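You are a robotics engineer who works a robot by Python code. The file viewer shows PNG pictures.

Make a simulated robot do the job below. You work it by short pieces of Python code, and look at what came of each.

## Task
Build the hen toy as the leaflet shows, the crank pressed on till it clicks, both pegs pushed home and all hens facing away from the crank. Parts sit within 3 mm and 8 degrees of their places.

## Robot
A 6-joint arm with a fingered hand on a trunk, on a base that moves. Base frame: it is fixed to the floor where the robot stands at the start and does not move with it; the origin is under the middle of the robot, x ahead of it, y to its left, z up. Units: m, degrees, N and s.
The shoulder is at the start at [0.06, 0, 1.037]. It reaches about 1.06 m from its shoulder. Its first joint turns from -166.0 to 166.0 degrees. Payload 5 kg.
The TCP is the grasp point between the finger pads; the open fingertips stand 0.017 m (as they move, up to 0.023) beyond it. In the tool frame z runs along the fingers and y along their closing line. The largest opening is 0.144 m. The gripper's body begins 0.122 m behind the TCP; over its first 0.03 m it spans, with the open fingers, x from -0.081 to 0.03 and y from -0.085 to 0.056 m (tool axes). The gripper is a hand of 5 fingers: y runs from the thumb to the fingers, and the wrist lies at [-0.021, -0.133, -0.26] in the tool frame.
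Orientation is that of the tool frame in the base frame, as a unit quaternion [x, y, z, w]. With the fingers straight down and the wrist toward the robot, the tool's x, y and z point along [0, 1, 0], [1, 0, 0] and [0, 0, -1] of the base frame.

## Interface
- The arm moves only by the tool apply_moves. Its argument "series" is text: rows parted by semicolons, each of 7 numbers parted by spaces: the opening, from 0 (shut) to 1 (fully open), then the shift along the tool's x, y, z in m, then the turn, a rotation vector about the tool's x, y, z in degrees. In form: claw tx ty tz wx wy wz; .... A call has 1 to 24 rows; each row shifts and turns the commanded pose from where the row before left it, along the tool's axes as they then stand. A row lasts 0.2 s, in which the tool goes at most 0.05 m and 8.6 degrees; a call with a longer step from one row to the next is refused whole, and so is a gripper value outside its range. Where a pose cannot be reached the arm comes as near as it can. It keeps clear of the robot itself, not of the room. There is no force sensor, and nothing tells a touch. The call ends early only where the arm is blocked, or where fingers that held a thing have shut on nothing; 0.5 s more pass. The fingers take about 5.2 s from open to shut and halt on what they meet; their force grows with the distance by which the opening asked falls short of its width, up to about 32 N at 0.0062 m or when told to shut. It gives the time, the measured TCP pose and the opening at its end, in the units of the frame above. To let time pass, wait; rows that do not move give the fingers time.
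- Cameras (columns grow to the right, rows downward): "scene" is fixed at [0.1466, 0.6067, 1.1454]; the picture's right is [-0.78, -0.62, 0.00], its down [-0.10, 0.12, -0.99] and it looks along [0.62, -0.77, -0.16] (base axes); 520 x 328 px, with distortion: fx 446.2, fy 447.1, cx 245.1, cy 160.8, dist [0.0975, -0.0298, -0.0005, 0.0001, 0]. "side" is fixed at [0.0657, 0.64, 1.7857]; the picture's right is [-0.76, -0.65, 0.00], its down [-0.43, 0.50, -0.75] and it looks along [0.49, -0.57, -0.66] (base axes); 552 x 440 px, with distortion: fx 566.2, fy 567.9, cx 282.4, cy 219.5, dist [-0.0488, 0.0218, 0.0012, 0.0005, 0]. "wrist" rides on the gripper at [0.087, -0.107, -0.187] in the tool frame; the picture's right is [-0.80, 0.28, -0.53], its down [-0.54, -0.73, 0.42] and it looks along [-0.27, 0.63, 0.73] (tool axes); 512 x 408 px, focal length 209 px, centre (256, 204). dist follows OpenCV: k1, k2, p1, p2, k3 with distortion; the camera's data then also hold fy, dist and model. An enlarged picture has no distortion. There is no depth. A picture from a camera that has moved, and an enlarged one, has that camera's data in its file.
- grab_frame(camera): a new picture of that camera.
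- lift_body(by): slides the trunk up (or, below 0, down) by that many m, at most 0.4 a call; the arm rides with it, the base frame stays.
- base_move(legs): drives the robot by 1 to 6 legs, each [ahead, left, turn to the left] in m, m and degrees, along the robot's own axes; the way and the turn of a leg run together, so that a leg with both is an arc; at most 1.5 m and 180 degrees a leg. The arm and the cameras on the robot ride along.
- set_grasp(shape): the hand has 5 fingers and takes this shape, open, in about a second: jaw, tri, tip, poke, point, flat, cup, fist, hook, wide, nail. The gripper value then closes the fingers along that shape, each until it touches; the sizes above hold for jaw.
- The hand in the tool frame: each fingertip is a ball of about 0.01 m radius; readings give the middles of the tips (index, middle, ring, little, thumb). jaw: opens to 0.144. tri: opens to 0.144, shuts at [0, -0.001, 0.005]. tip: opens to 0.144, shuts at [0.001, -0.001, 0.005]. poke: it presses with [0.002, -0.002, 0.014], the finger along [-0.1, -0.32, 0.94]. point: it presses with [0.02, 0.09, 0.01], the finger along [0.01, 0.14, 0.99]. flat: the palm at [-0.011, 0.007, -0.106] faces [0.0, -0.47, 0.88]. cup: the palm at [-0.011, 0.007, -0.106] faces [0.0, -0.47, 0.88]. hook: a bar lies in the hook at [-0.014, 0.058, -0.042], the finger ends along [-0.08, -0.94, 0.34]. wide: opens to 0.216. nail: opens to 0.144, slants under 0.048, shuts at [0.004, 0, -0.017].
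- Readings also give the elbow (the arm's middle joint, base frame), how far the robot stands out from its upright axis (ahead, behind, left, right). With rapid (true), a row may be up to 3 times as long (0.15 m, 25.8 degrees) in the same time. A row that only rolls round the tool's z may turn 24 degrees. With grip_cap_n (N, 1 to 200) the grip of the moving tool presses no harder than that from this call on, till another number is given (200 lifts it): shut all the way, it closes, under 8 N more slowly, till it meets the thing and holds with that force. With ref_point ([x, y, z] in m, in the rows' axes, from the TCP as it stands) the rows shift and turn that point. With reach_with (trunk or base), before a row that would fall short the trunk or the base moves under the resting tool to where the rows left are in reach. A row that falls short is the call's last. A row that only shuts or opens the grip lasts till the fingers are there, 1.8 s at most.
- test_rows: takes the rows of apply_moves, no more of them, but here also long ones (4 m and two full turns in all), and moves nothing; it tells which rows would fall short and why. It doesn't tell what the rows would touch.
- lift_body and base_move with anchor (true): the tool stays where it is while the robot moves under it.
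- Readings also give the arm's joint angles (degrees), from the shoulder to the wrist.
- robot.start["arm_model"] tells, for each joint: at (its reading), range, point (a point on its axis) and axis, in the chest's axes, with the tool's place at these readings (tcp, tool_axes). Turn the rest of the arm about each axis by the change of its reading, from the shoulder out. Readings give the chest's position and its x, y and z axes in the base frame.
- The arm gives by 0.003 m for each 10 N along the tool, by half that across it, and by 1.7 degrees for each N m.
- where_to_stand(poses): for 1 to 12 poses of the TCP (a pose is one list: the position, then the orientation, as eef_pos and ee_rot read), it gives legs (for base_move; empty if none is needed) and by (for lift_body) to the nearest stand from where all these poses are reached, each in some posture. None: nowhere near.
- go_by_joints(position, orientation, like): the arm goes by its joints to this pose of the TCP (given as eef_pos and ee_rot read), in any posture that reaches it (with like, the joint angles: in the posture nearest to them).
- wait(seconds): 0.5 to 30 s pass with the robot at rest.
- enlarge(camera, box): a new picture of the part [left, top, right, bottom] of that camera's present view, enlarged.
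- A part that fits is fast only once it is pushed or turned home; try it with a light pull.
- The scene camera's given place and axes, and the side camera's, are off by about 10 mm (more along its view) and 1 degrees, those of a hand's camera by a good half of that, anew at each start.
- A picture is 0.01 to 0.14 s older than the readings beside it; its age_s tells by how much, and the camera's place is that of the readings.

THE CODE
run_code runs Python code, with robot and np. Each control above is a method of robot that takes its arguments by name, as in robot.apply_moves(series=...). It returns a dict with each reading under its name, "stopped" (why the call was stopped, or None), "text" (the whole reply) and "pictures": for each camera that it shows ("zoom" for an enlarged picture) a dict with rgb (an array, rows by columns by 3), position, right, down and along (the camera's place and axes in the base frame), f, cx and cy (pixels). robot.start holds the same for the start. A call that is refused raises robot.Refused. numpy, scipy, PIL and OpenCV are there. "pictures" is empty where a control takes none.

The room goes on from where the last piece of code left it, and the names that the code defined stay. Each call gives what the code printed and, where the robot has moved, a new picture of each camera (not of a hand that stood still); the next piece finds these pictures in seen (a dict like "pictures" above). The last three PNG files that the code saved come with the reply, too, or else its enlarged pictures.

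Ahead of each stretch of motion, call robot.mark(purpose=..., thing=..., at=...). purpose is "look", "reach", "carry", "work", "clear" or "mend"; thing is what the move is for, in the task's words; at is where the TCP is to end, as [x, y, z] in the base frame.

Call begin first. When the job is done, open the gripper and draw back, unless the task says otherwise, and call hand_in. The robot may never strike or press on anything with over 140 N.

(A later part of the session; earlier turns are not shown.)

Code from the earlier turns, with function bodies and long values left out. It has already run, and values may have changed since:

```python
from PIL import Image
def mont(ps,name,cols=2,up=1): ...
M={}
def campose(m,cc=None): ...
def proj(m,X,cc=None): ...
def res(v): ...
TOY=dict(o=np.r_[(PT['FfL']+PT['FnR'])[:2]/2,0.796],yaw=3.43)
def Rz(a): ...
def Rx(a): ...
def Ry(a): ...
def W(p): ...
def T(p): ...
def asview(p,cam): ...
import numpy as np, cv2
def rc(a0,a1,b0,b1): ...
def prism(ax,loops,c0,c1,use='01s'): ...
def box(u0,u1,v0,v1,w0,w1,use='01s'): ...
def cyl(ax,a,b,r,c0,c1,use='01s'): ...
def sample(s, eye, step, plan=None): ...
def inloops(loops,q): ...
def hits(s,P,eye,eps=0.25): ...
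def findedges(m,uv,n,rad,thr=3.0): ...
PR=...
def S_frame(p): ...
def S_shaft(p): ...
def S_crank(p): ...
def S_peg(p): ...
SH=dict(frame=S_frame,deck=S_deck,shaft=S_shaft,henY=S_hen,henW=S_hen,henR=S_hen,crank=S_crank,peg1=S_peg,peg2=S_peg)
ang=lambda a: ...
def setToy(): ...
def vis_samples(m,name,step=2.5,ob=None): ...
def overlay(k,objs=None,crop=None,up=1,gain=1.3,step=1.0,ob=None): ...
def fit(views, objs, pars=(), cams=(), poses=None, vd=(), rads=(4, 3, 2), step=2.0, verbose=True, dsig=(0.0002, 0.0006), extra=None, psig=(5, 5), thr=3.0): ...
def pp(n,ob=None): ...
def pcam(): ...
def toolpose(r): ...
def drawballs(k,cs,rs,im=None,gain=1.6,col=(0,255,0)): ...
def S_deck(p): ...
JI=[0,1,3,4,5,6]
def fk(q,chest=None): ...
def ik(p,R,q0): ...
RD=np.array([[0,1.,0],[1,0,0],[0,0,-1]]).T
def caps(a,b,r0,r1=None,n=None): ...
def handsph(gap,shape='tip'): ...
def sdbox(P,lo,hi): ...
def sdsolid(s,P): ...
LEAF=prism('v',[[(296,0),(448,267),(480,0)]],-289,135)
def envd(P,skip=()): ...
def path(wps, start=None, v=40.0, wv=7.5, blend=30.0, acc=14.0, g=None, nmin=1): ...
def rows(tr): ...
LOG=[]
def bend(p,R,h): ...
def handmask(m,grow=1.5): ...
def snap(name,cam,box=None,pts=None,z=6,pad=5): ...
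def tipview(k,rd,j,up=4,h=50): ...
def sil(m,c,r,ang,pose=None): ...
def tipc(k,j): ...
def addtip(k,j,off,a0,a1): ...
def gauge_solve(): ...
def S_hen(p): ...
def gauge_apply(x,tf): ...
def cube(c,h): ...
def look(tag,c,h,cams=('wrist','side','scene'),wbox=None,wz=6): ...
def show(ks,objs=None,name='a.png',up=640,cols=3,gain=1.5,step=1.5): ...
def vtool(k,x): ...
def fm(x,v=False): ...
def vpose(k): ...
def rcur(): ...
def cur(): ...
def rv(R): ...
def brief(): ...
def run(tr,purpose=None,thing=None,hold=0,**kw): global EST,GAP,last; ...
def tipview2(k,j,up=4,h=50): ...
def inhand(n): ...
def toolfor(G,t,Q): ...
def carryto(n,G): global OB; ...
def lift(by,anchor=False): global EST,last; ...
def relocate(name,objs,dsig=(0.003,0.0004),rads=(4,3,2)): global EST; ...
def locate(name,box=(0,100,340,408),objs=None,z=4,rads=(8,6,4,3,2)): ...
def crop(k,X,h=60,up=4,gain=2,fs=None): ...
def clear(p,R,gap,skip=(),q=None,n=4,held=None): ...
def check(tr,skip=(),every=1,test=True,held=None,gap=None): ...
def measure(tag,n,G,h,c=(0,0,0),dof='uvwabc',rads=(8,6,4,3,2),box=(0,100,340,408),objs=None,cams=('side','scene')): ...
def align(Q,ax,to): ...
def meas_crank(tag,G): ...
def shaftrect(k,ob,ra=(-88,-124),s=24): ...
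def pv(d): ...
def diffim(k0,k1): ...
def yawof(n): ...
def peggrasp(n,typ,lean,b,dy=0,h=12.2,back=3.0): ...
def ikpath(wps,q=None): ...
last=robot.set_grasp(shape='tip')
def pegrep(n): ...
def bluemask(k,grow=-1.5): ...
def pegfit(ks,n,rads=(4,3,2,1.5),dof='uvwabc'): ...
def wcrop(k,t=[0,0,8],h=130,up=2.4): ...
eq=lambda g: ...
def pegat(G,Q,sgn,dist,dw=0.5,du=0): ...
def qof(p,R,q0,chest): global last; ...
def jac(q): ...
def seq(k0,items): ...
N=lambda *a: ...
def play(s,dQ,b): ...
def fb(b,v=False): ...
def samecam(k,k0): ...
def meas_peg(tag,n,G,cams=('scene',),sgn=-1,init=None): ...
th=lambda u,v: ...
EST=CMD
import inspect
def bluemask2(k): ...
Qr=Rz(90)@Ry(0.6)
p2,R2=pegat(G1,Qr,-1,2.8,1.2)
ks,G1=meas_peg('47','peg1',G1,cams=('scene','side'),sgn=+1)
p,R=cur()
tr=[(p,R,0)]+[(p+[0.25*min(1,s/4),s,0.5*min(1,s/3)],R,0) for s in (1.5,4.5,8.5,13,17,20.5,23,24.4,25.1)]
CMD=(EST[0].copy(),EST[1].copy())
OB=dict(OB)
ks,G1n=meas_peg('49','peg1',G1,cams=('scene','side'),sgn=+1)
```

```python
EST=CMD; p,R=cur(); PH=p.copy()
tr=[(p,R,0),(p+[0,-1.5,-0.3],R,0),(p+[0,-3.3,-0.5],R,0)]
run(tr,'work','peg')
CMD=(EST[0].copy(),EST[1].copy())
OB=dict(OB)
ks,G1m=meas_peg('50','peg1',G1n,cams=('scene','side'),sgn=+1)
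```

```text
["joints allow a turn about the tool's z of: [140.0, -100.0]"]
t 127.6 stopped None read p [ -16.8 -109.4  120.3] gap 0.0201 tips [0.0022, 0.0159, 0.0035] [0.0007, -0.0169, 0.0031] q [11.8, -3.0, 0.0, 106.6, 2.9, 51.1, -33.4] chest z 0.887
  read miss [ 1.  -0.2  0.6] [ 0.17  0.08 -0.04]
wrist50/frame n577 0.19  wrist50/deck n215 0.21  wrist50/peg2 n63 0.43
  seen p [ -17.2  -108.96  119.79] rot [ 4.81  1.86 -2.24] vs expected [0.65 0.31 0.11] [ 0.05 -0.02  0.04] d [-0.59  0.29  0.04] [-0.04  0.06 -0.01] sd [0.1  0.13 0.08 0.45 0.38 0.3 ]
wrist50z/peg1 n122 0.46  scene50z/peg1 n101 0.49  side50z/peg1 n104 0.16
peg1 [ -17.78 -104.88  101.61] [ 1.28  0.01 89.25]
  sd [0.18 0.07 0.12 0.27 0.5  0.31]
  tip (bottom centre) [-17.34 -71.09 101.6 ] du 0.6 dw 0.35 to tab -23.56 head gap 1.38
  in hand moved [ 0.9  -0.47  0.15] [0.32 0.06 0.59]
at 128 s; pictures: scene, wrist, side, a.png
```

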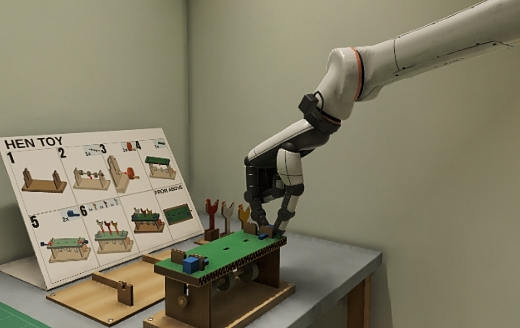

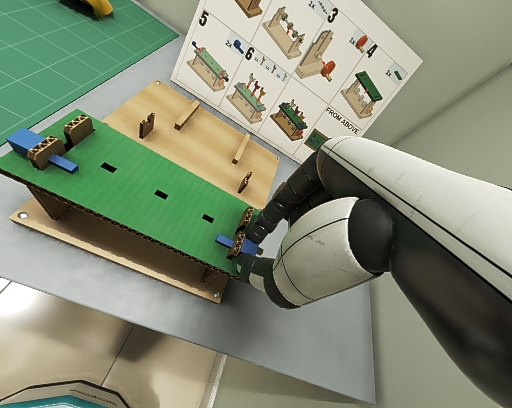

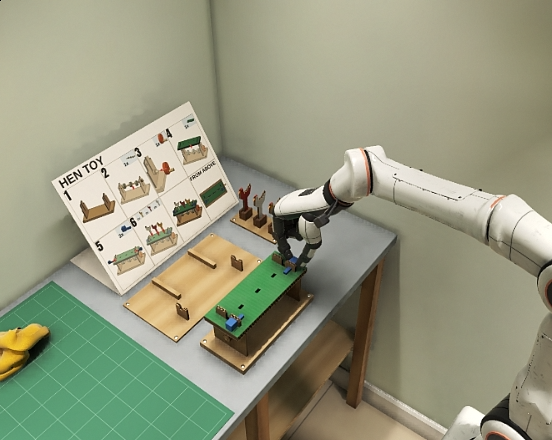

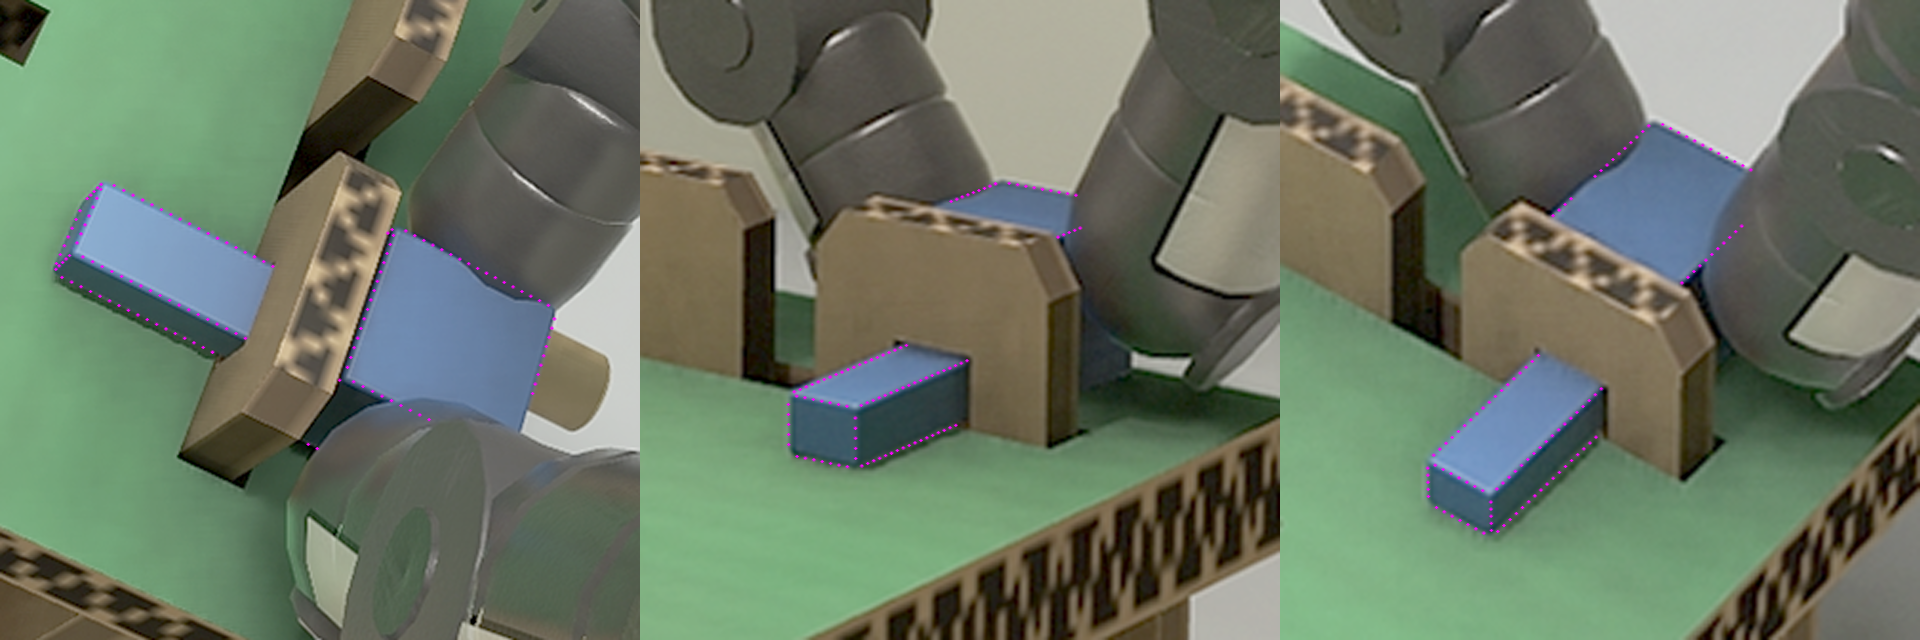

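```python
print(SH['henW'](PR)); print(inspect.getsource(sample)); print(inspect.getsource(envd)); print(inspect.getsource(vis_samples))
kh=look('50h',[194,-250,70],[65,30,55],('scene','side'))
show(kh,['henY','henW','henR'],up=950,cols=2,gain=1.6)
print([ (k,M[k]['rgb'].shape) for k in M if 'h' in k[-1:] or 'hen' in k]); print(list(M))
```

```text
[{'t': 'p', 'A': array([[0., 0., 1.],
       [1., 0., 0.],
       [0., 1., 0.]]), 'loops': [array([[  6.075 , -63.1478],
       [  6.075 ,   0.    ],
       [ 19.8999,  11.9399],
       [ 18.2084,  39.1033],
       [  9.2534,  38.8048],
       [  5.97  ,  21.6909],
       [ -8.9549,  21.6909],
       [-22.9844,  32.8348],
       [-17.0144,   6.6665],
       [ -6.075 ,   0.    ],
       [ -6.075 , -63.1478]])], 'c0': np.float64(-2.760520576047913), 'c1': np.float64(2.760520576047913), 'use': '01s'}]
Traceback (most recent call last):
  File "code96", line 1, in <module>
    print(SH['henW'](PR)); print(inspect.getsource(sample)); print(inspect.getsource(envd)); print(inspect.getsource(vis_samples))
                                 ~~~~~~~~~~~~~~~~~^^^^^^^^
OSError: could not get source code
at 128 s; pictures: none, as the robot has not moved
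```

```python
kh=look('50h',[194,-250,70],[65,30,55],('scene','side'))
show(kh,['henY','henW','henR'],up=950,cols=2,gain=1.6)
print(list(M))
```

```text
['side0', 'scene0', 'wrist0', 'sceneF', 'sideF', 'wristF', 'sideH0', 'sceneH0', 'wristH0', 'sideW', 'sideH1', 'sceneH1', 'wrist1', 'sceneH2', 'sideH2', 'wrist2', 'sceneH3', 'sideH3', '_t', 'wrist3', 'side3', 'scene3', 'wrist3w', 'wrist4', 'side4', 'scene4', 'wrist5', 'side5', 'scene5', 'wrist6', 'side6', 'scene6', 'wrist7', 'side7', 'scene7', 'wrist8', 'side8', 'scene8', 'wrist9', 'side9', 'scene9', 'wrist10', 'side10', 'scene10', 'wrist11', 'side11', 'scene11', 'wrist12', 'wrist12z', 'side12z', 'scene12z', 'wrist13', 'wrist13z', 'side13z', 'scene13z', 'wrist14', 'wrist14z', 'side14z', 'side14s', 'scene14s', 'wrist15', 'wrist15z', 'side15z', 'side15s', 'scene15s', 'wrist16', 'wrist16z', 'side16z', 'side16s', 'scene16s', 'wrist17', 'wrist17z', 'side17z', 'side17s', 'scene17s', 'wrist18', 'wrist18z', 'side18z', 'side18s', 'scene18s', 'wrist19', 'wrist19z', 'side19z', 'side19s', 'scene19s', 'wrist20', 'side20s', 'scene20s', 'side20d', 'scene20d', 'side20a', 'wrist21', 'wrist22', 'wrist22z', 'side22z', 'scene22z', 'wrist23', 'wrist23z', 'side23z', 'scene23z', 'wrist24', 'wrist24z', 'side24z', 'scene24z', 'wrist25', 'wrist25z', 'side25z', 'scene25z', 'wrist26', 'side26d', 'scene26d', 'wrist27', 'side27', 'scene27', 'wrist28', 'side28', 'wrist29', 'wrist29z', 'side29z', 'wrist30', 'wrist30z', 'side30z', 'scene30z', 'wrist31', 'wrist31z', 'scene31z', 'wrist32', 'wrist32z', 'scene32z', 'wrist33', 'wrist33z', 'scene33z', 'wrist34', 'wrist34z', 'scene34z', 'wrist35', 'wrist35z', 'scene35z', 'wrist36', 'wrist36z', 'scene36z', 'wrist37', 'wrist37z', 'scene37z', 'wrist38', 'wrist38z', 'scene38z', 'wrist39', 'wrist39z', 'scene39z',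 'wrist40', 'wrist40z', 'scene40z', 'scene40d', 'wrist41', 'scene41d', 'wrist41z', 'scene41z', 'wrist42', 'wrist42z', 'scene42z', 'side43a', 'scene43a', 'side43d', 'scene43d', 'wrist43', 'wrist43z', 'scene43z', 'side43z', 'wrist44', 'wrist44z', 'scene44z', 'side44z', 'wrist45', 'wrist45z', 'scene45z', 'side45z', 'wrist46', 'wrist46z', 'scene46z', 'side46z', 'wrist47', 'wrist47z', 'scene47z', 'side47z', 'wrist48', 'wrist48z', 'scene48z', 'side48z', 'wrist49', 'wrist49z', 'scene49z', 'side49z', 'wrist50', 'wrist50z', 'scene50z', 'side50z', 'scene50h', 'side50h']
at 128 s; pictures: a.png
```

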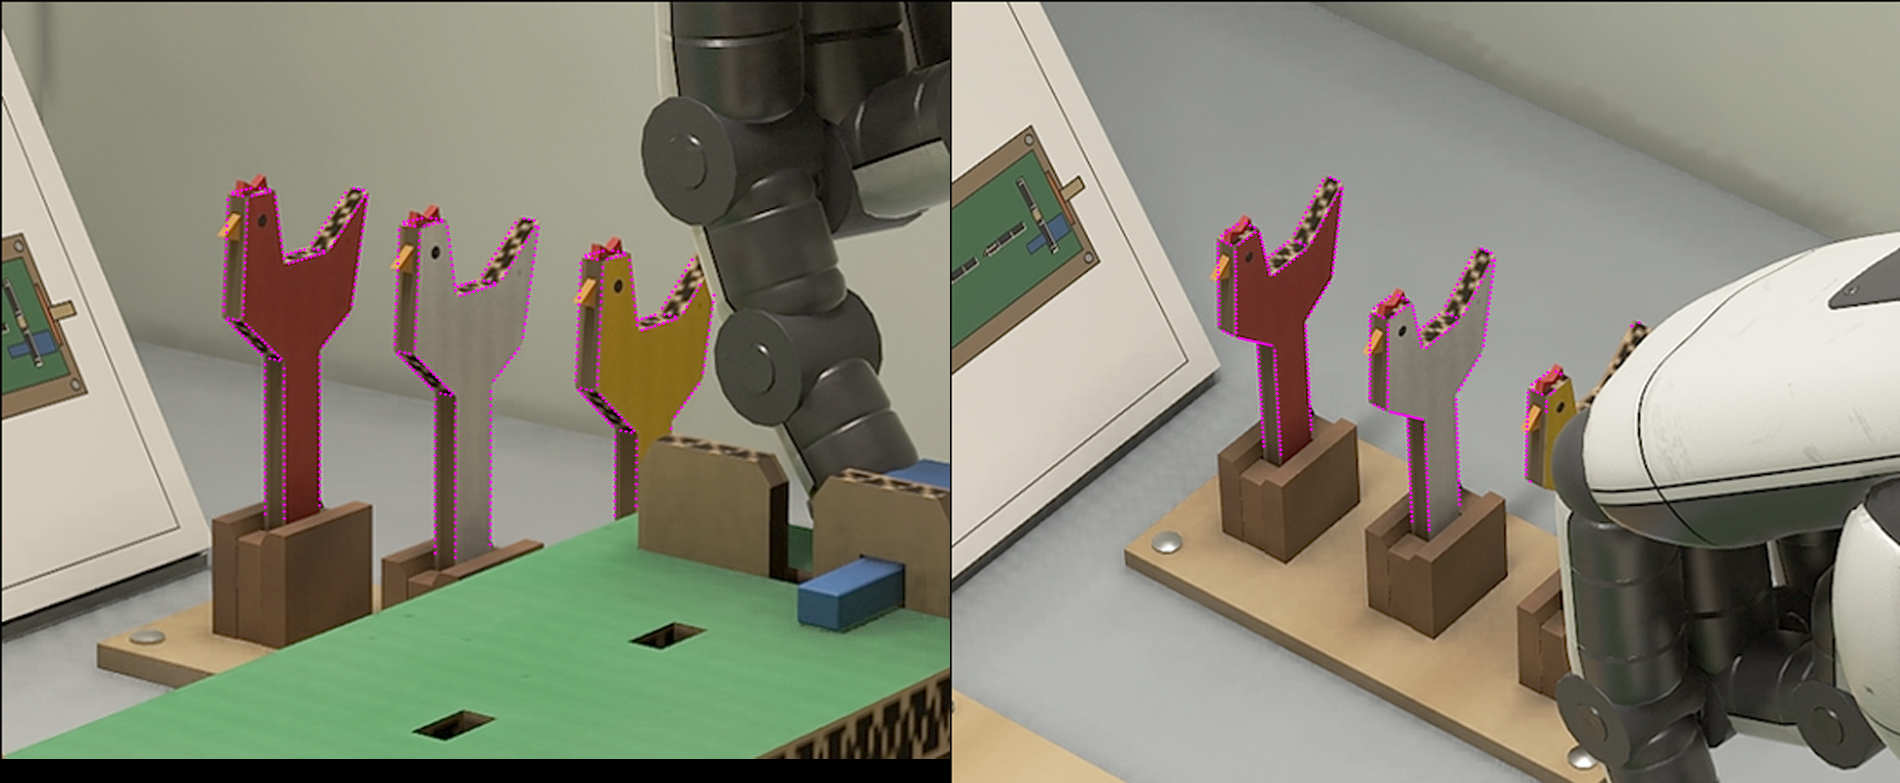

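```python
z1=robot.enlarge(camera='side',box=[135,195,235,265])['pictures']['zoom']
z2=robot.enlarge(camera='wrist',box=[235,90,345,180])['pictures']['zoom']
z3=robot.enlarge(camera='scene',box=[70,190,150,262])['pictures']['zoom']
mont([z1,z2,z3],'a.png',cols=3,up=1.15)
```

```text
at 128 s; pictures: a.png
```

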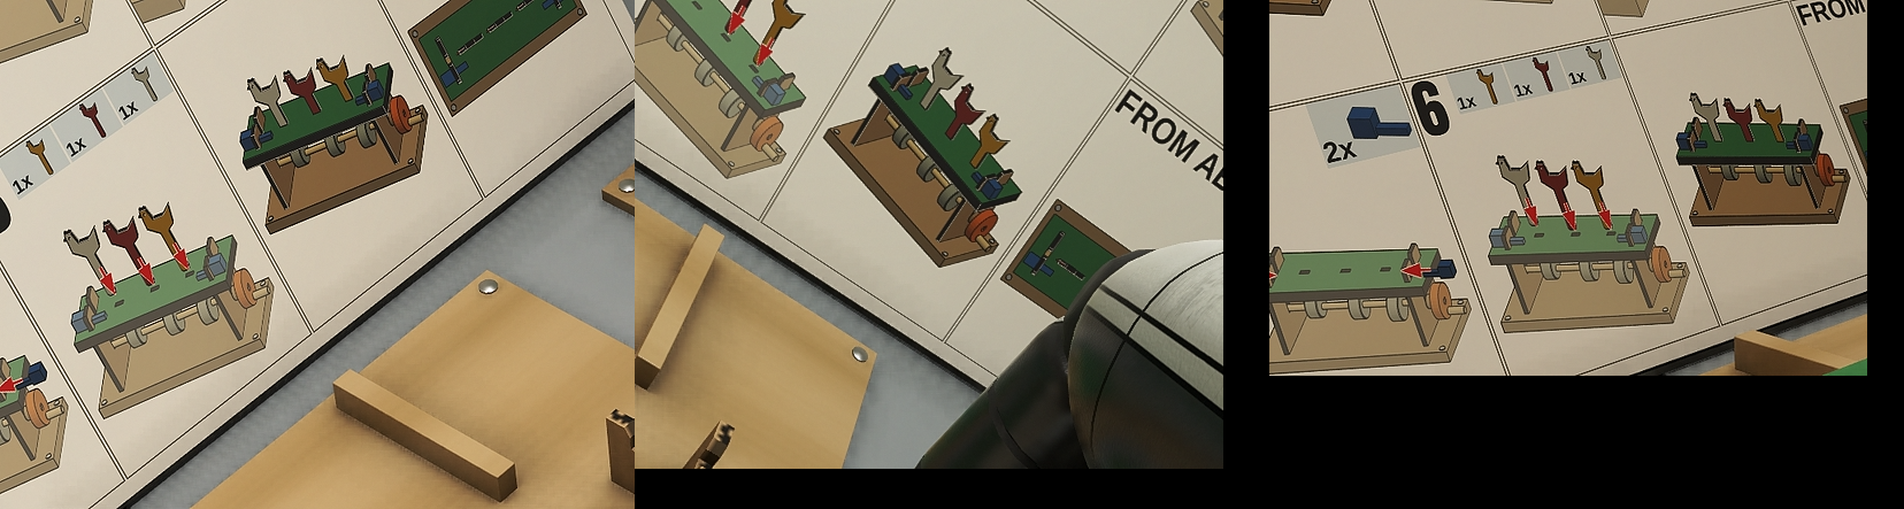

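```python
for l in LOG[:14]:
    d=dict(x.split(': ',1) for x in l.split('\n') if ': ' in x); ft=eval(d['fingertips']); print(d['time'],d['shape'],d['finger_gap'],ft[0],ft[4])
HA=SH['henW'](PR)[0]['A']
HX=[dict(t='p',A=HA,loops=[np.array([[17.5,39],[17.5,43.5],[9,43.5],[9,39.]])],c0=-1.5,c1=1.5,use='01s'),dict(t='p',A=HA,loops=[np.array([[18,28],[24.5,29],[18,35.]])],c0=-1.5,c1=1.5,use='01s')]
def envd(P,skip=()):
    D={'table':sdbox(P,[-111,-440,-60],[500,900,0]),'wallR':P[:,1]+441,'wallB':497-P[:,0],'leaf':sdsolid(LEAF,P),'stand':sdbox(P,[135,-266,0],[255,-233,32])}
    for n,(t,R) in OB.items():
        if n not in skip: D[n]=np.min([sdsolid(s,(P-t)@R) for s in SH[n](PR)+(HX if n.startswith('hen') else []) if not s.get('ghost')],axis=0)
    return {k:v for k,v in D.items() if k not in skip}
def hengrasp(n,b=4.0,lean=0,h=14,dv=0):
    t,Q=OB[n]; R=Rx(lean)@Ry(-b)@RD
    return t+Q@[0,dv,h]-R@[0.8,-0.6,5.0],R
for b in (0,2,4):
  for lean in (0,-8):
    for g in (14,18):
        p,R=hengrasp('henW',b,lean); print(b,lean,g,clear(p,R,g,skip=('henW',),n=4))
k=snap('scene50f','scene',pts=cube(cur()[0]+[0,0,30],[60,30,50]))
m=M[k]; im=(255*(m['rgb']/255.)**(1/1.6)).astype(np.uint8).copy(); p,R=cur(); S=handsph(13.5); cp=campose(m)[0]
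for kk in ('itip','index','ttip','thumb'):
    for s in S[kk]:
        c=W(p+R@s[:3]); uv=proj(m,c); r=m['f']*s[3]/1e3/((c-cp)@campose(m)[1][:,2]); cv2.circle(im,(int(uv[0]),int(uv[1])),int(r),(255,0,255),1,cv2.LINE_AA)
mont([im],'a.png',cols=1,up=1.3)
```

```text
4.3 tip 0.0868 [0.0005, 0.0521, 0.0062] [0.0003, -0.0528, 0.0055]
12.7 tip 0.0449 [0.0, 0.0332, 0.0061] [0.0005, -0.0342, 0.0038]
14.3 tip 0.0454 [0.0, 0.0332, 0.0061] [0.0005, -0.0342, 0.0038]
15.6 tip 0.0347 [0.0016, 0.0244, 0.0048] [-0.0001, -0.0254, 0.003]
18.7 tip 0.0338 [0.0016, 0.0244, 0.0048] [-0.0001, -0.0254, 0.003]
21.4 tip 0.0331 [0.0016, 0.0244, 0.0048] [0.0003, -0.0261, 0.0034]
23.1 tip 0.0559 [0.0013, 0.0372, 0.0051] [-0.0003, -0.0405, 0.0047]
26.0 tip 0.0559 [0.0013, 0.0372, 0.0051] [-0.0003, -0.0405, 0.0047]
31.4 tip 0.0559 [0.0013, 0.0372, 0.0051] [-0.0003, -0.0405, 0.0047]
33.1 tip 0.0567 [0.0013, 0.0372, 0.0051] [-0.002, -0.0397, 0.0034]
34.6 tip 0.0448 [0.0016, 0.0301, 0.005] [0.0005, -0.0292, 0.0035]
36.3 tip 0.0438 [0.0004, 0.0299, 0.0046] [0.0005, -0.0292, 0.0035]
40.7 tip 0.0438 [0.0004, 0.0299, 0.0046] [0.0005, -0.03, 0.0041]
42.5 tip 0.0422 [0.0018, 0.0301, 0.005] [0.0005, -0.03, 0.0041]
0 0 14 [(4.4, 'henR', 'index'), (7.7, 'henY', 'thumb'), (40.4, 'stand', 'itip'), (41.0, 'frame', 'itip')]
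0 0 18 [(3.4, 'henR', 'index'), (6.3, 'henY', 'thumb'), (40.4, 'stand', 'itip'), (41.2, 'frame', 'itip')]
0 -8 14 [(3.3, 'henR', 'index'), (7.0, 'henY', 'thumb'), (40.4, 'stand', 'itip'), (41.0, 'frame', 'itip')]
0 -8 18 [(2.3, 'henR', 'index'), (5.6, 'henY', 'thumb'), (40.4, 'stand', 'itip'), (41.1, 'frame', 'itip')]
2 0 14 [(6.1, 'henR', 'index'), (6.4, 'henY', 'thumb'), (40.5, 'stand', 'ttip'), (41.6, 'frame', 'itip')]
2 0 18 [(5.1, 'henY', 'thumb'), (5.2, 'henR', 'index'), (40.4, 'stand', 'ttip'), (41.8, 'frame', 'itip')]
2 -8 14 [(5.0, 'henR', 'index'), (5.4, 'henY', 'thumb'), (40.6, 'stand', 'ttip'), (41.6, 'frame', 'itip')]
2 -8 18 [(4.1, 'henR', 'index'), (4.2, 'henY', 'thumb'), (40.5, 'stand', 'ttip'), (41.8, 'frame', 'itip')]
4 0 14 [(4.6, 'henY', 'thumb'), (7.8, 'henR', 'index'), (39.9, 'stand', 'ttip'), (41.2, 'frame', 'ttip')]
4 0 18 [(3.6, 'henY', 'thumb'), (6.9, 'henR', 'index'), (39.8, 'stand', 'ttip'), (41.5, 'frame', 'ttip')]
4 -8 14 [(3.6, 'henY', 'thumb'), (6.8, 'henR', 'index'), (40.0, 'stand', 'ttip'), (41.3, 'frame', 'ttip')]
4 -8 18 [(2.5, 'henY', 'thumb'), (5.9, 'henR', 'index'), (39.9, 'stand', 'ttip'), (41.6, 'frame', 'ttip')]
at 128 s; pictures: a.png
```

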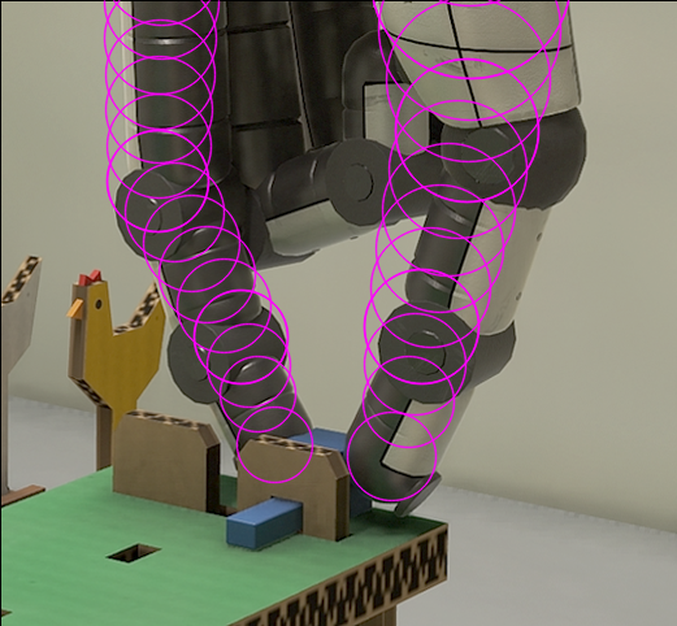

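```python
p,R=cur()
k2=snap('side50f','side',pts=cube(p+[0,0,30],[60,30,50]))
k3=snap('wrist50f','wrist',box=[225,130,390,315],z=5); samecam(k3,'wrist50')
def gam(k,g=1.9): return (255*(M[k]['rgb']/255.)**(1/g)).astype(np.uint8).copy()
def grid(im,s=2,st=50):
    im=cv2.resize(im,None,fx=s,fy=s,interpolation=cv2.INTER_CUBIC)
    for x in range(0,int(im.shape[1]/s),st):
        for y in range(0,int(im.shape[0]/s),st):
            cv2.drawMarker(im,(int((x+.5)*s),int((y+.5)*s)),(0,255,255),cv2.MARKER_CROSS,7,1)
        cv2.putText(im,str(x),(int(x*s)+3,14),0,0.45,(255,255,0),1)
    for y in range(0,int(im.shape[0]/s),st): cv2.putText(im,str(y),(2,int(y*s)+14),0,0.45,(255,255,0),1)
    return im
for kk,nm,s in (('scene50f','a.png',2),('side50f','b.png',2),('wrist50f','c.png',1.3)):
    print(M[kk]['rgb'].shape); Image.fromarray(grid(gam(kk),s)).save(nm)
```

```text
(482, 521, 3)
(502, 552, 3)
(923, 828, 3)
at 128 s; pictures: a.png, b.png, c.png
```

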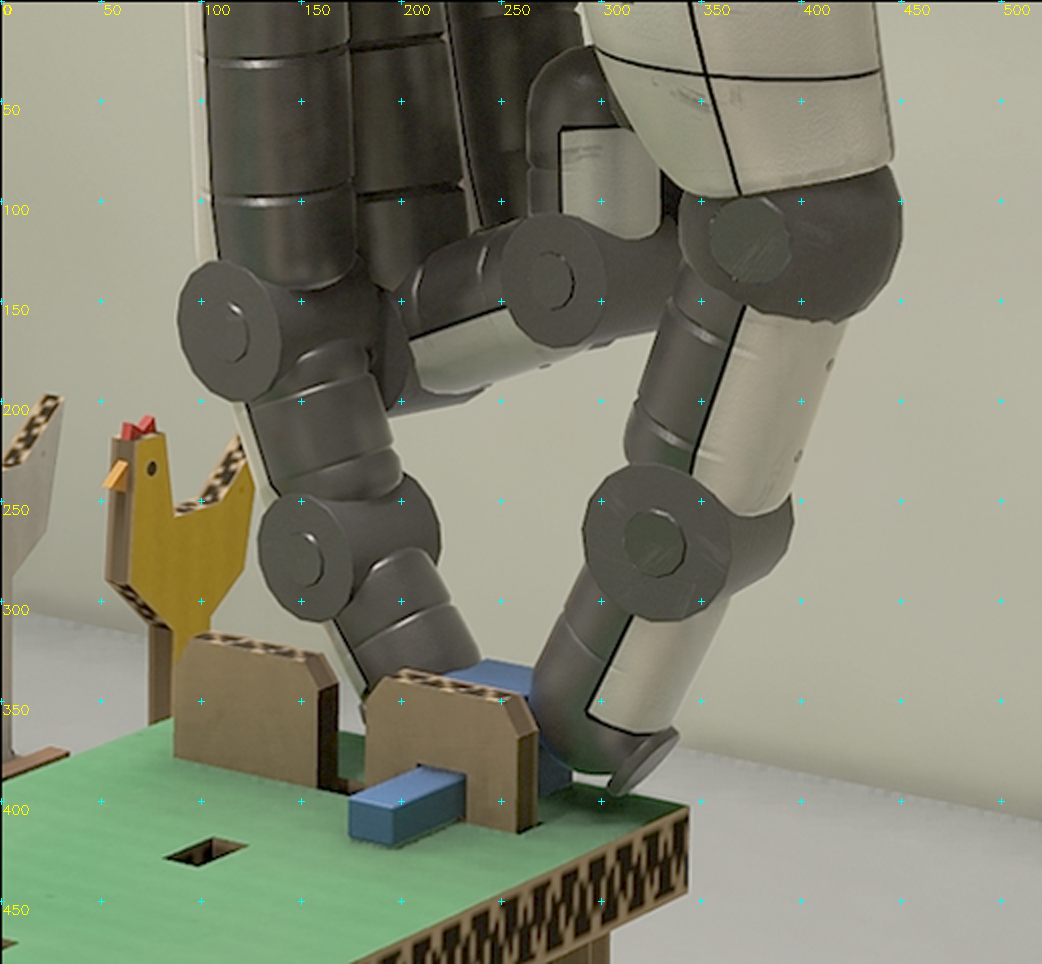

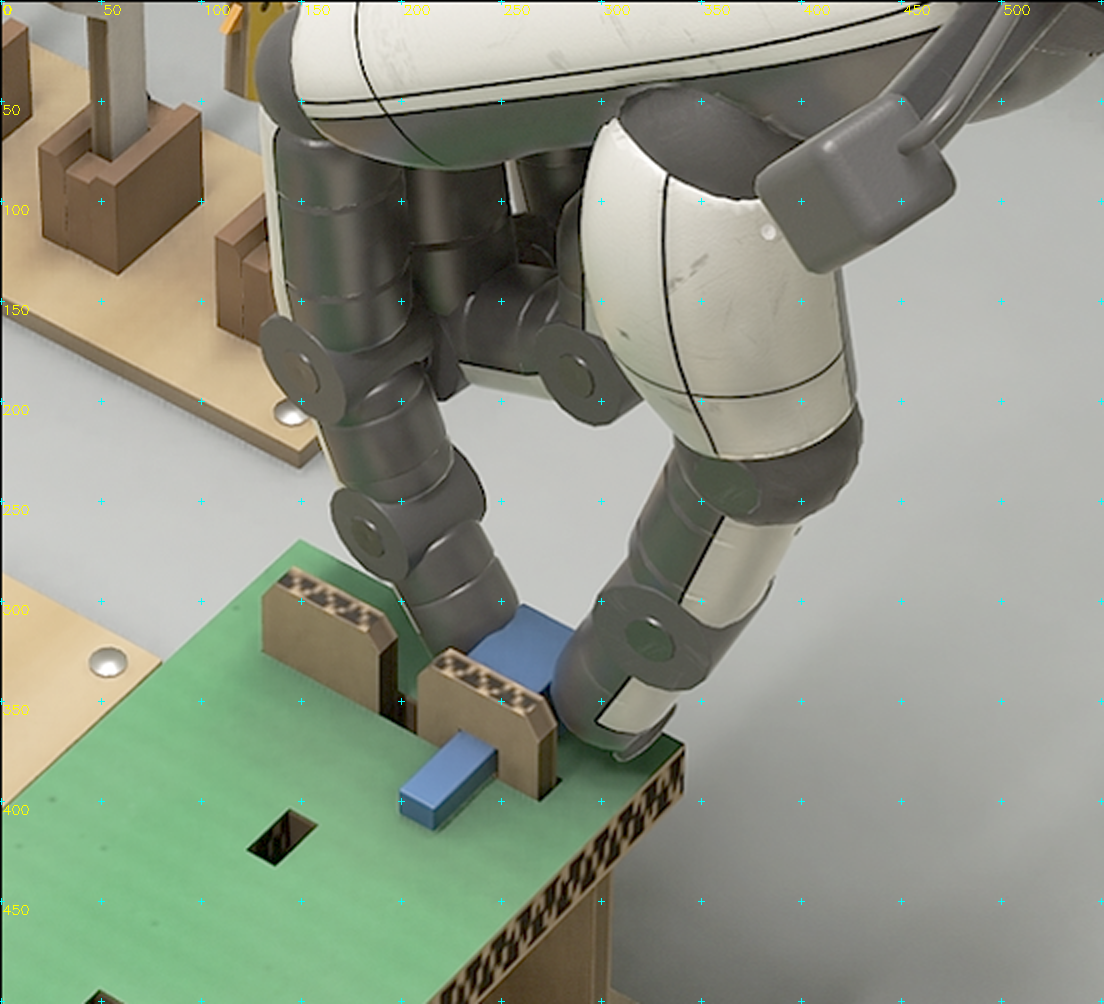

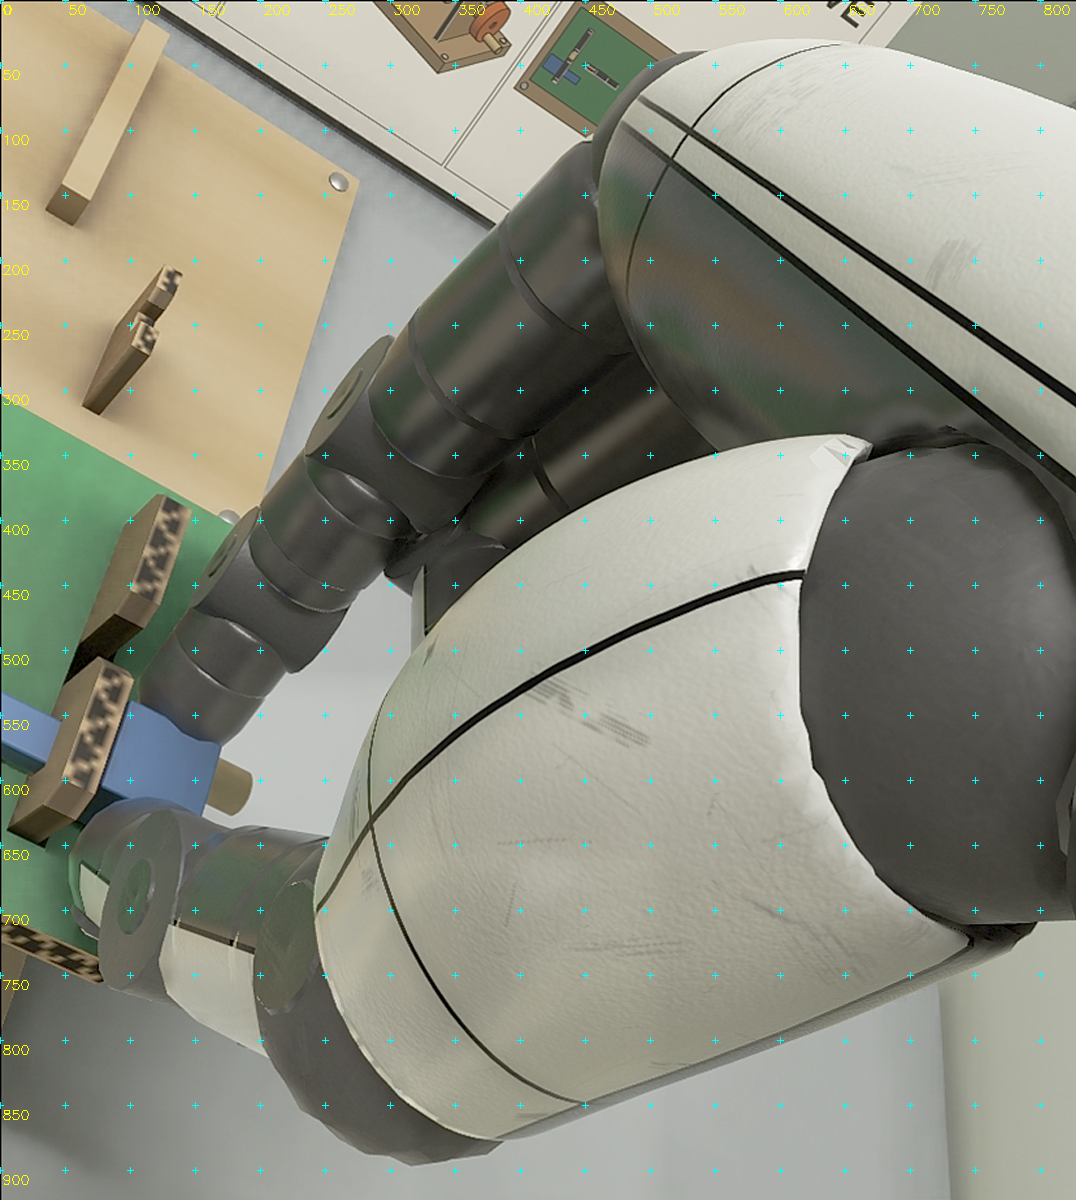

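```python
from scipy.optimize import least_squares
def tri3(ks,uvs,x0):
    r=least_squares(lambda x:np.concatenate([proj(M[k],W(x))-np.array(u) for k,u in zip(ks,uvs)]),x0); return r.x,np.abs(r.fun).max()
KS=['scene50f','side50f','wrist50f']; p,R=cur()
H={}
for nm,uvs in dict(pip=[(114,166),(150,185.5),(266,302)],dip=[(151.7,279.7),(183.7,268),(174.6,427)],ip=[(326.7,271),(324.7,318.7),(104,689)],mcp=[(374,119.7),(362,243),(221.5,727)]).items():
    x,e=tri3(KS,uvs,p); H[nm]=(x-p)@R; print(nm,np.round(H[nm],1),round(e,1))
def cylpts(c,ax,r,L,n=20,m=2):
    ax=np.array(ax,float); ax/=np.linalg.norm(ax); a=np.cross(ax,[0,0,1.]); a/=np.linalg.norm(a); b=np.cross(ax,a); th=np.arange(n)*2*np.pi/n
    return np.vstack([c-ax*s+r*(np.cos(th)[:,None]*a+np.sin(th)[:,None]*b) for s in np.linspace(0,L,m)])
axi=np.array([1,-0.05,0.12]); axt=np.array([1,-0.35,0.35])
CY=[(H['pip']-axi*0.6,axi,10.8,22),(H['dip']-axi*0.6,axi,9.8,20.5),(H['ip']-axt*0.6,axt,11.3,23)]
ims=[]
for k in KS:
    s=1.5 if k!='wrist50f' else 0.8; im=cv2.resize(gam(k),None,fx=s,fy=s)
    for c in CY:
        for q in (proj(M[k],W(p+cylpts(*c,n=30)@R.T))+.5)*s: cv2.circle(im,(int(q[0]),int(q[1])),1,(255,0,255),-1)
    ims.append(im)
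mont(ims,'a.png',cols=3)
```

```text
pip [ 16.9  42.9 -46.9] 1.0
dip [ 12.   30.7 -12.9] 1.1
ip [ 13.2 -33.1 -24.1] 0.7
mcp [ 16.8 -49.6 -69.6] 1.7
at 128 s; pictures: none, as the robot has not moved
```

View a.png

```text
The path a.png is not an absolute path, it should start with `/`. Maybe you meant /a.png?
```

```python
import os; print(os.getcwd()); mont(ims,'d.png',cols=3)
```

```text
/workdir/runs/start0
at 128 s; pictures: none, as the robot has not moved
```

View /workdir/runs/start0/d.png

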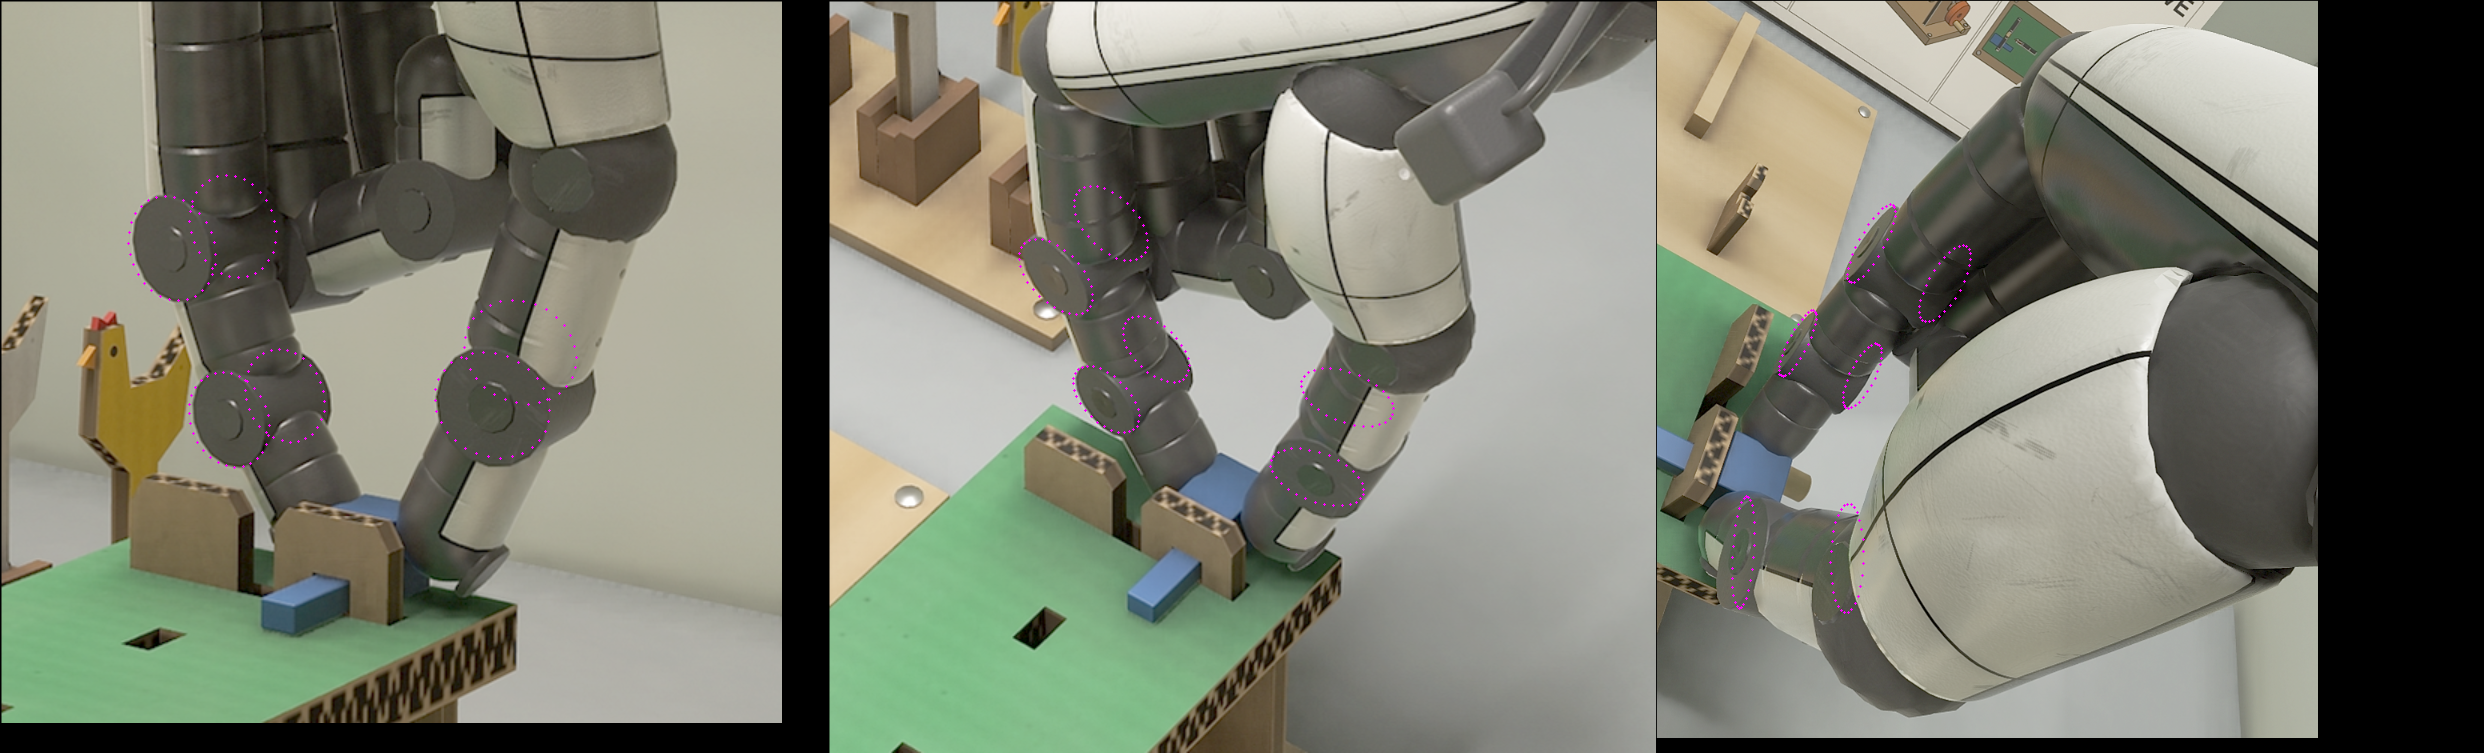

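```python
_handsph0=handsph
def ring(c,ax,r,L,rr=2.0):
    ax=np.array(ax,float)/np.linalg.norm(ax); return [np.r_[q,rr] for q in cylpts(np.array(c)+ax*(L/2-rr*0.7),ax,r-rr*0.7,L-1.4*rr,n=16,m=5)]
def handsph(gap,shape='tip'):
    S=_handsph0(gap)
    if gap<30:
        d=(gap-12.6)/2; it=np.array([1.3,15.8+d,5.3]); dip=np.array([1.3,31.8+.85*d,-13.2]); pip=np.array([5.3,44.1+.45*d,-47.6])
        S['itip']=[np.r_[it,9.3]]; S['index']=caps((it+dip)/2,dip,9.3,9.3)+caps(dip,pip,9.3,10)+caps(pip,[12,41,-114],11,14)+ring(dip,[1,-.1,.06],9.9,21.5)+ring(pip,[1,-.1,.06],10.9,23)
        tt=np.array([0.3,-17-d,4.0]); ip=np.array([1,-31.3-.85*d,-24.7]); mcp=np.array([3,-47.5-.4*d,-70.3])
        S['ttip']=[np.r_[tt,10.5]]; S['thumb']=caps((tt+ip)/2,ip,10.6,10.8)+caps(ip,mcp,11,13)+[np.r_[mcp,16]]+ring(ip,[1,-.15,.05],11.6,24.5)+caps(mcp+[0,0,-10],[10,-45,-108],17,22)+caps([10,-45,-108],[15,-42,-136],22,18)
    return S
print([ (round(s['c0'],1),round(s['c1'],1),s.get('c'),s.get('r')) for s in SH['shaft'](PR)])
t,Q=OB['shaft']
for i in range(3): print(i,np.round(t+Q@[PR['c%du'%i],0,PR['c%dw'%i]],2)+[0,0,18])
for b in (4,6):
  for dv in (0,-3):
    for g in (15,18):
        p,R=hengrasp('henY',b,0,dv=dv); print(b,dv,g,clear(p,R,g,n=3))
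for n in ('henY','henW','henR'):
    p,R=hengrasp(n,5,0,dv=-2)
    for dz in (0,35,110):
        q,e=ik(W(p+[0,0,dz]),Rz(TOY['yaw'])@R,np.array(last['joint angles'])); print(n,dz,np.round(q[JI]),round(e,4),clear(p+[0,0,dz],R,17,skip=(n,),q=q,n=3))
```

```text
[(np.float64(-117.8), np.float64(-107.4), None, np.float64(3.9278353187200024)), (np.float64(-107.4), 0, None, np.float64(3.9278353187200024)), (0, np.float64(106.6), None, np.float64(3.9278353187200024)), (np.float64(46.8), np.float64(60.9), None, np.float64(18.000223510852855)), (np.float64(-7.0), np.float64(7.0), None, np.float64(18.000223510852855)), (np.float64(-60.9), np.float64(-46.8), None, np.float64(18.000223510852855)), (np.float64(96.7), np.float64(102.8), None, np.float64(8.94088005038993)), (np.float64(-102.8), np.float64(-96.7), None, np.float64(8.94088005038993)), (np.float64(-107.4), np.float64(-104.7), None, np.float64(8.94088005038993))]
0 [-0.82  0.1  74.5 ]
1 [ 4.61  0.12 67.76]
2 [-3.98  0.09 66.46]
4 0 15 [(3.5, 'henW', 'index'), (4.4, 'henY', 'ttip'), (39.3, 'stand', 'ttip')]
4 0 18 [(2.2, 'henW', 'index'), (5.9, 'henY', 'ttip'), (39.4, 'stand', 'ttip')]
4 -3 15 [(3.6, 'henW', 'index'), (4.4, 'henY', 'ttip'), (39.3, 'stand', 'ttip')]
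4 -3 18 [(2.3, 'henW', 'index'), (5.9, 'henY', 'ttip'), (39.4, 'stand', 'ttip')]
6 0 15 [(4.3, 'henW', 'index'), (4.3, 'henY', 'ttip'), (38.7, 'stand', 'ttip')]
6 0 18 [(3.0, 'henW', 'index'), (5.8, 'henY', 'ttip'), (38.8, 'stand', 'ttip')]
6 -3 15 [(4.3, 'henY', 'ttip'), (4.4, 'henW', 'index'), (38.7, 'stand', 'ttip')]
6 -3 18 [(3.1, 'henW', 'index'), (5.8, 'henY', 'ttip'), (38.8, 'stand', 'ttip')]
henY 0 [ 20.  26.  77.  12.  47. -49.] 0.0 [(3.0, 'henW', 'index'), (39.1, 'stand', 'ttip'), (40.2, 'frame', 'ttip')]
henY 35 [ 20.  25.  73.   9.  52. -48.] 0.0 [(19.4, 'henW', 'index'), (57.0, 'henR', 'index'), (73.9, 'stand', 'ttip')]
henY 110 [ 20.  26.  62.   2.  64. -47.] 0.0 [(77.7, 'henW', 'itip'), (102.5, 'henR', 'itip'), (107.8, 'wallR', 'palm')]
henW 0 [ 18.  34.  65.   8.  51. -46.] 0.0 [(-0.8, 'henY', 'thumb'), (2.8, 'henR', 'index'), (38.6, 'stand', 'ttip')]
henW 35 [ 18.  34.  60.   5.  56. -45.] 0.0 [(18.6, 'henY', 'thumb'), (19.3, 'henR', 'index'), (73.6, 'stand', 'ttip')]
henW 110 [ 18.  36.  46.  -2.  70. -45.] 0.0 [(74.9, 'henY', 'ttip'), (77.8, 'henR', 'itip'), (107.8, 'wallR', 'palm')]
henR 0 [ 17.  44.  48.   3.  57. -43.] 0.0 [(-0.7, 'henW', 'thumb'), (38.6, 'stand', 'ttip'), (40.5, 'frame', 'ttip')]
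henR 35 [ 17.  45.  42.  -0.  63. -43.] 0.0 [(18.5, 'henW', 'thumb'), (53.6, 'henY', 'thumb'), (73.6, 'stand', 'ttip')]
henR 110 [ 17.  57.  10. -11.  87. -45.] 0.0114 [(74.7, 'henW', 'ttip'), (100.0, 'henY', 'ttip'), (107.7, 'wallR', 'palm')]
at 128 s; pictures: none, as the robot has not moved
```

```python
p,R=cur(); print(p,CMD[0])
tr=[(p,R,0),(p+[-0.2,1.3,0],R,0),(p+[-0.3,2.8,0],R,0),(p+[-0.3,4.0,0],R,0)]
run(tr,'work','peg')
CMD=(EST[0].copy(),EST[1].copy())
OB=dict(OB)
ks,G1n=meas_peg('51','peg1',G1n,cams=('scene','side'),sgn=+1)
```

```text
[ -17.1994 -108.9625  119.7906] [ -17.8459 -109.276   119.679 ]
["joints allow a turn about the tool's z of: [140.0, -100.0]"]
t 128.6 stopped None read p [ -18.1 -107.9  119.1] gap 0.0202 tips [0.0015, 0.0158, 0.0037] [0.0007, -0.0169, 0.0031] q [11.5, -3.3, 0.0, 106.9, 2.6, 51.0, -32.9] chest z 0.8869
  read miss [-0.6 -2.9 -0.7] [-0.04  0.11 -0.08]
wrist51/frame n564 0.19  wrist51/deck n216 0.22  wrist51/peg2 n64 0.47
  seen p [ -18.02 -107.25  119.96] rot [ 4.72  1.85 -2.27] vs expected [-0.52 -2.29  0.17] [-0.09 -0.01 -0.03] d [-1.02  0.33  0.36] [ 0.05 -0.04  0.02] sd [0.1  0.13 0.08 0.46 0.38 0.31]
wrist51z/peg1 n109 0.47  scene51z/peg1 n103 0.41  side51z/peg1 n108 0.19
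peg1 [ -18.56 -103.82  101.89] [ 1.67  0.4  89.31]
  sd [0.18 0.07 0.12 0.27 0.56 0.34]
  tip (bottom centre) [-18.16 -70.02 101.66] du -0.22 dw 0.41 to tab -24.63 head gap 0.25
  in hand moved [ 0.3  -0.41 -0.02] [ 0.72 -0.25  0.54]
at 129 s; pictures: scene, wrist, side, a.png
```

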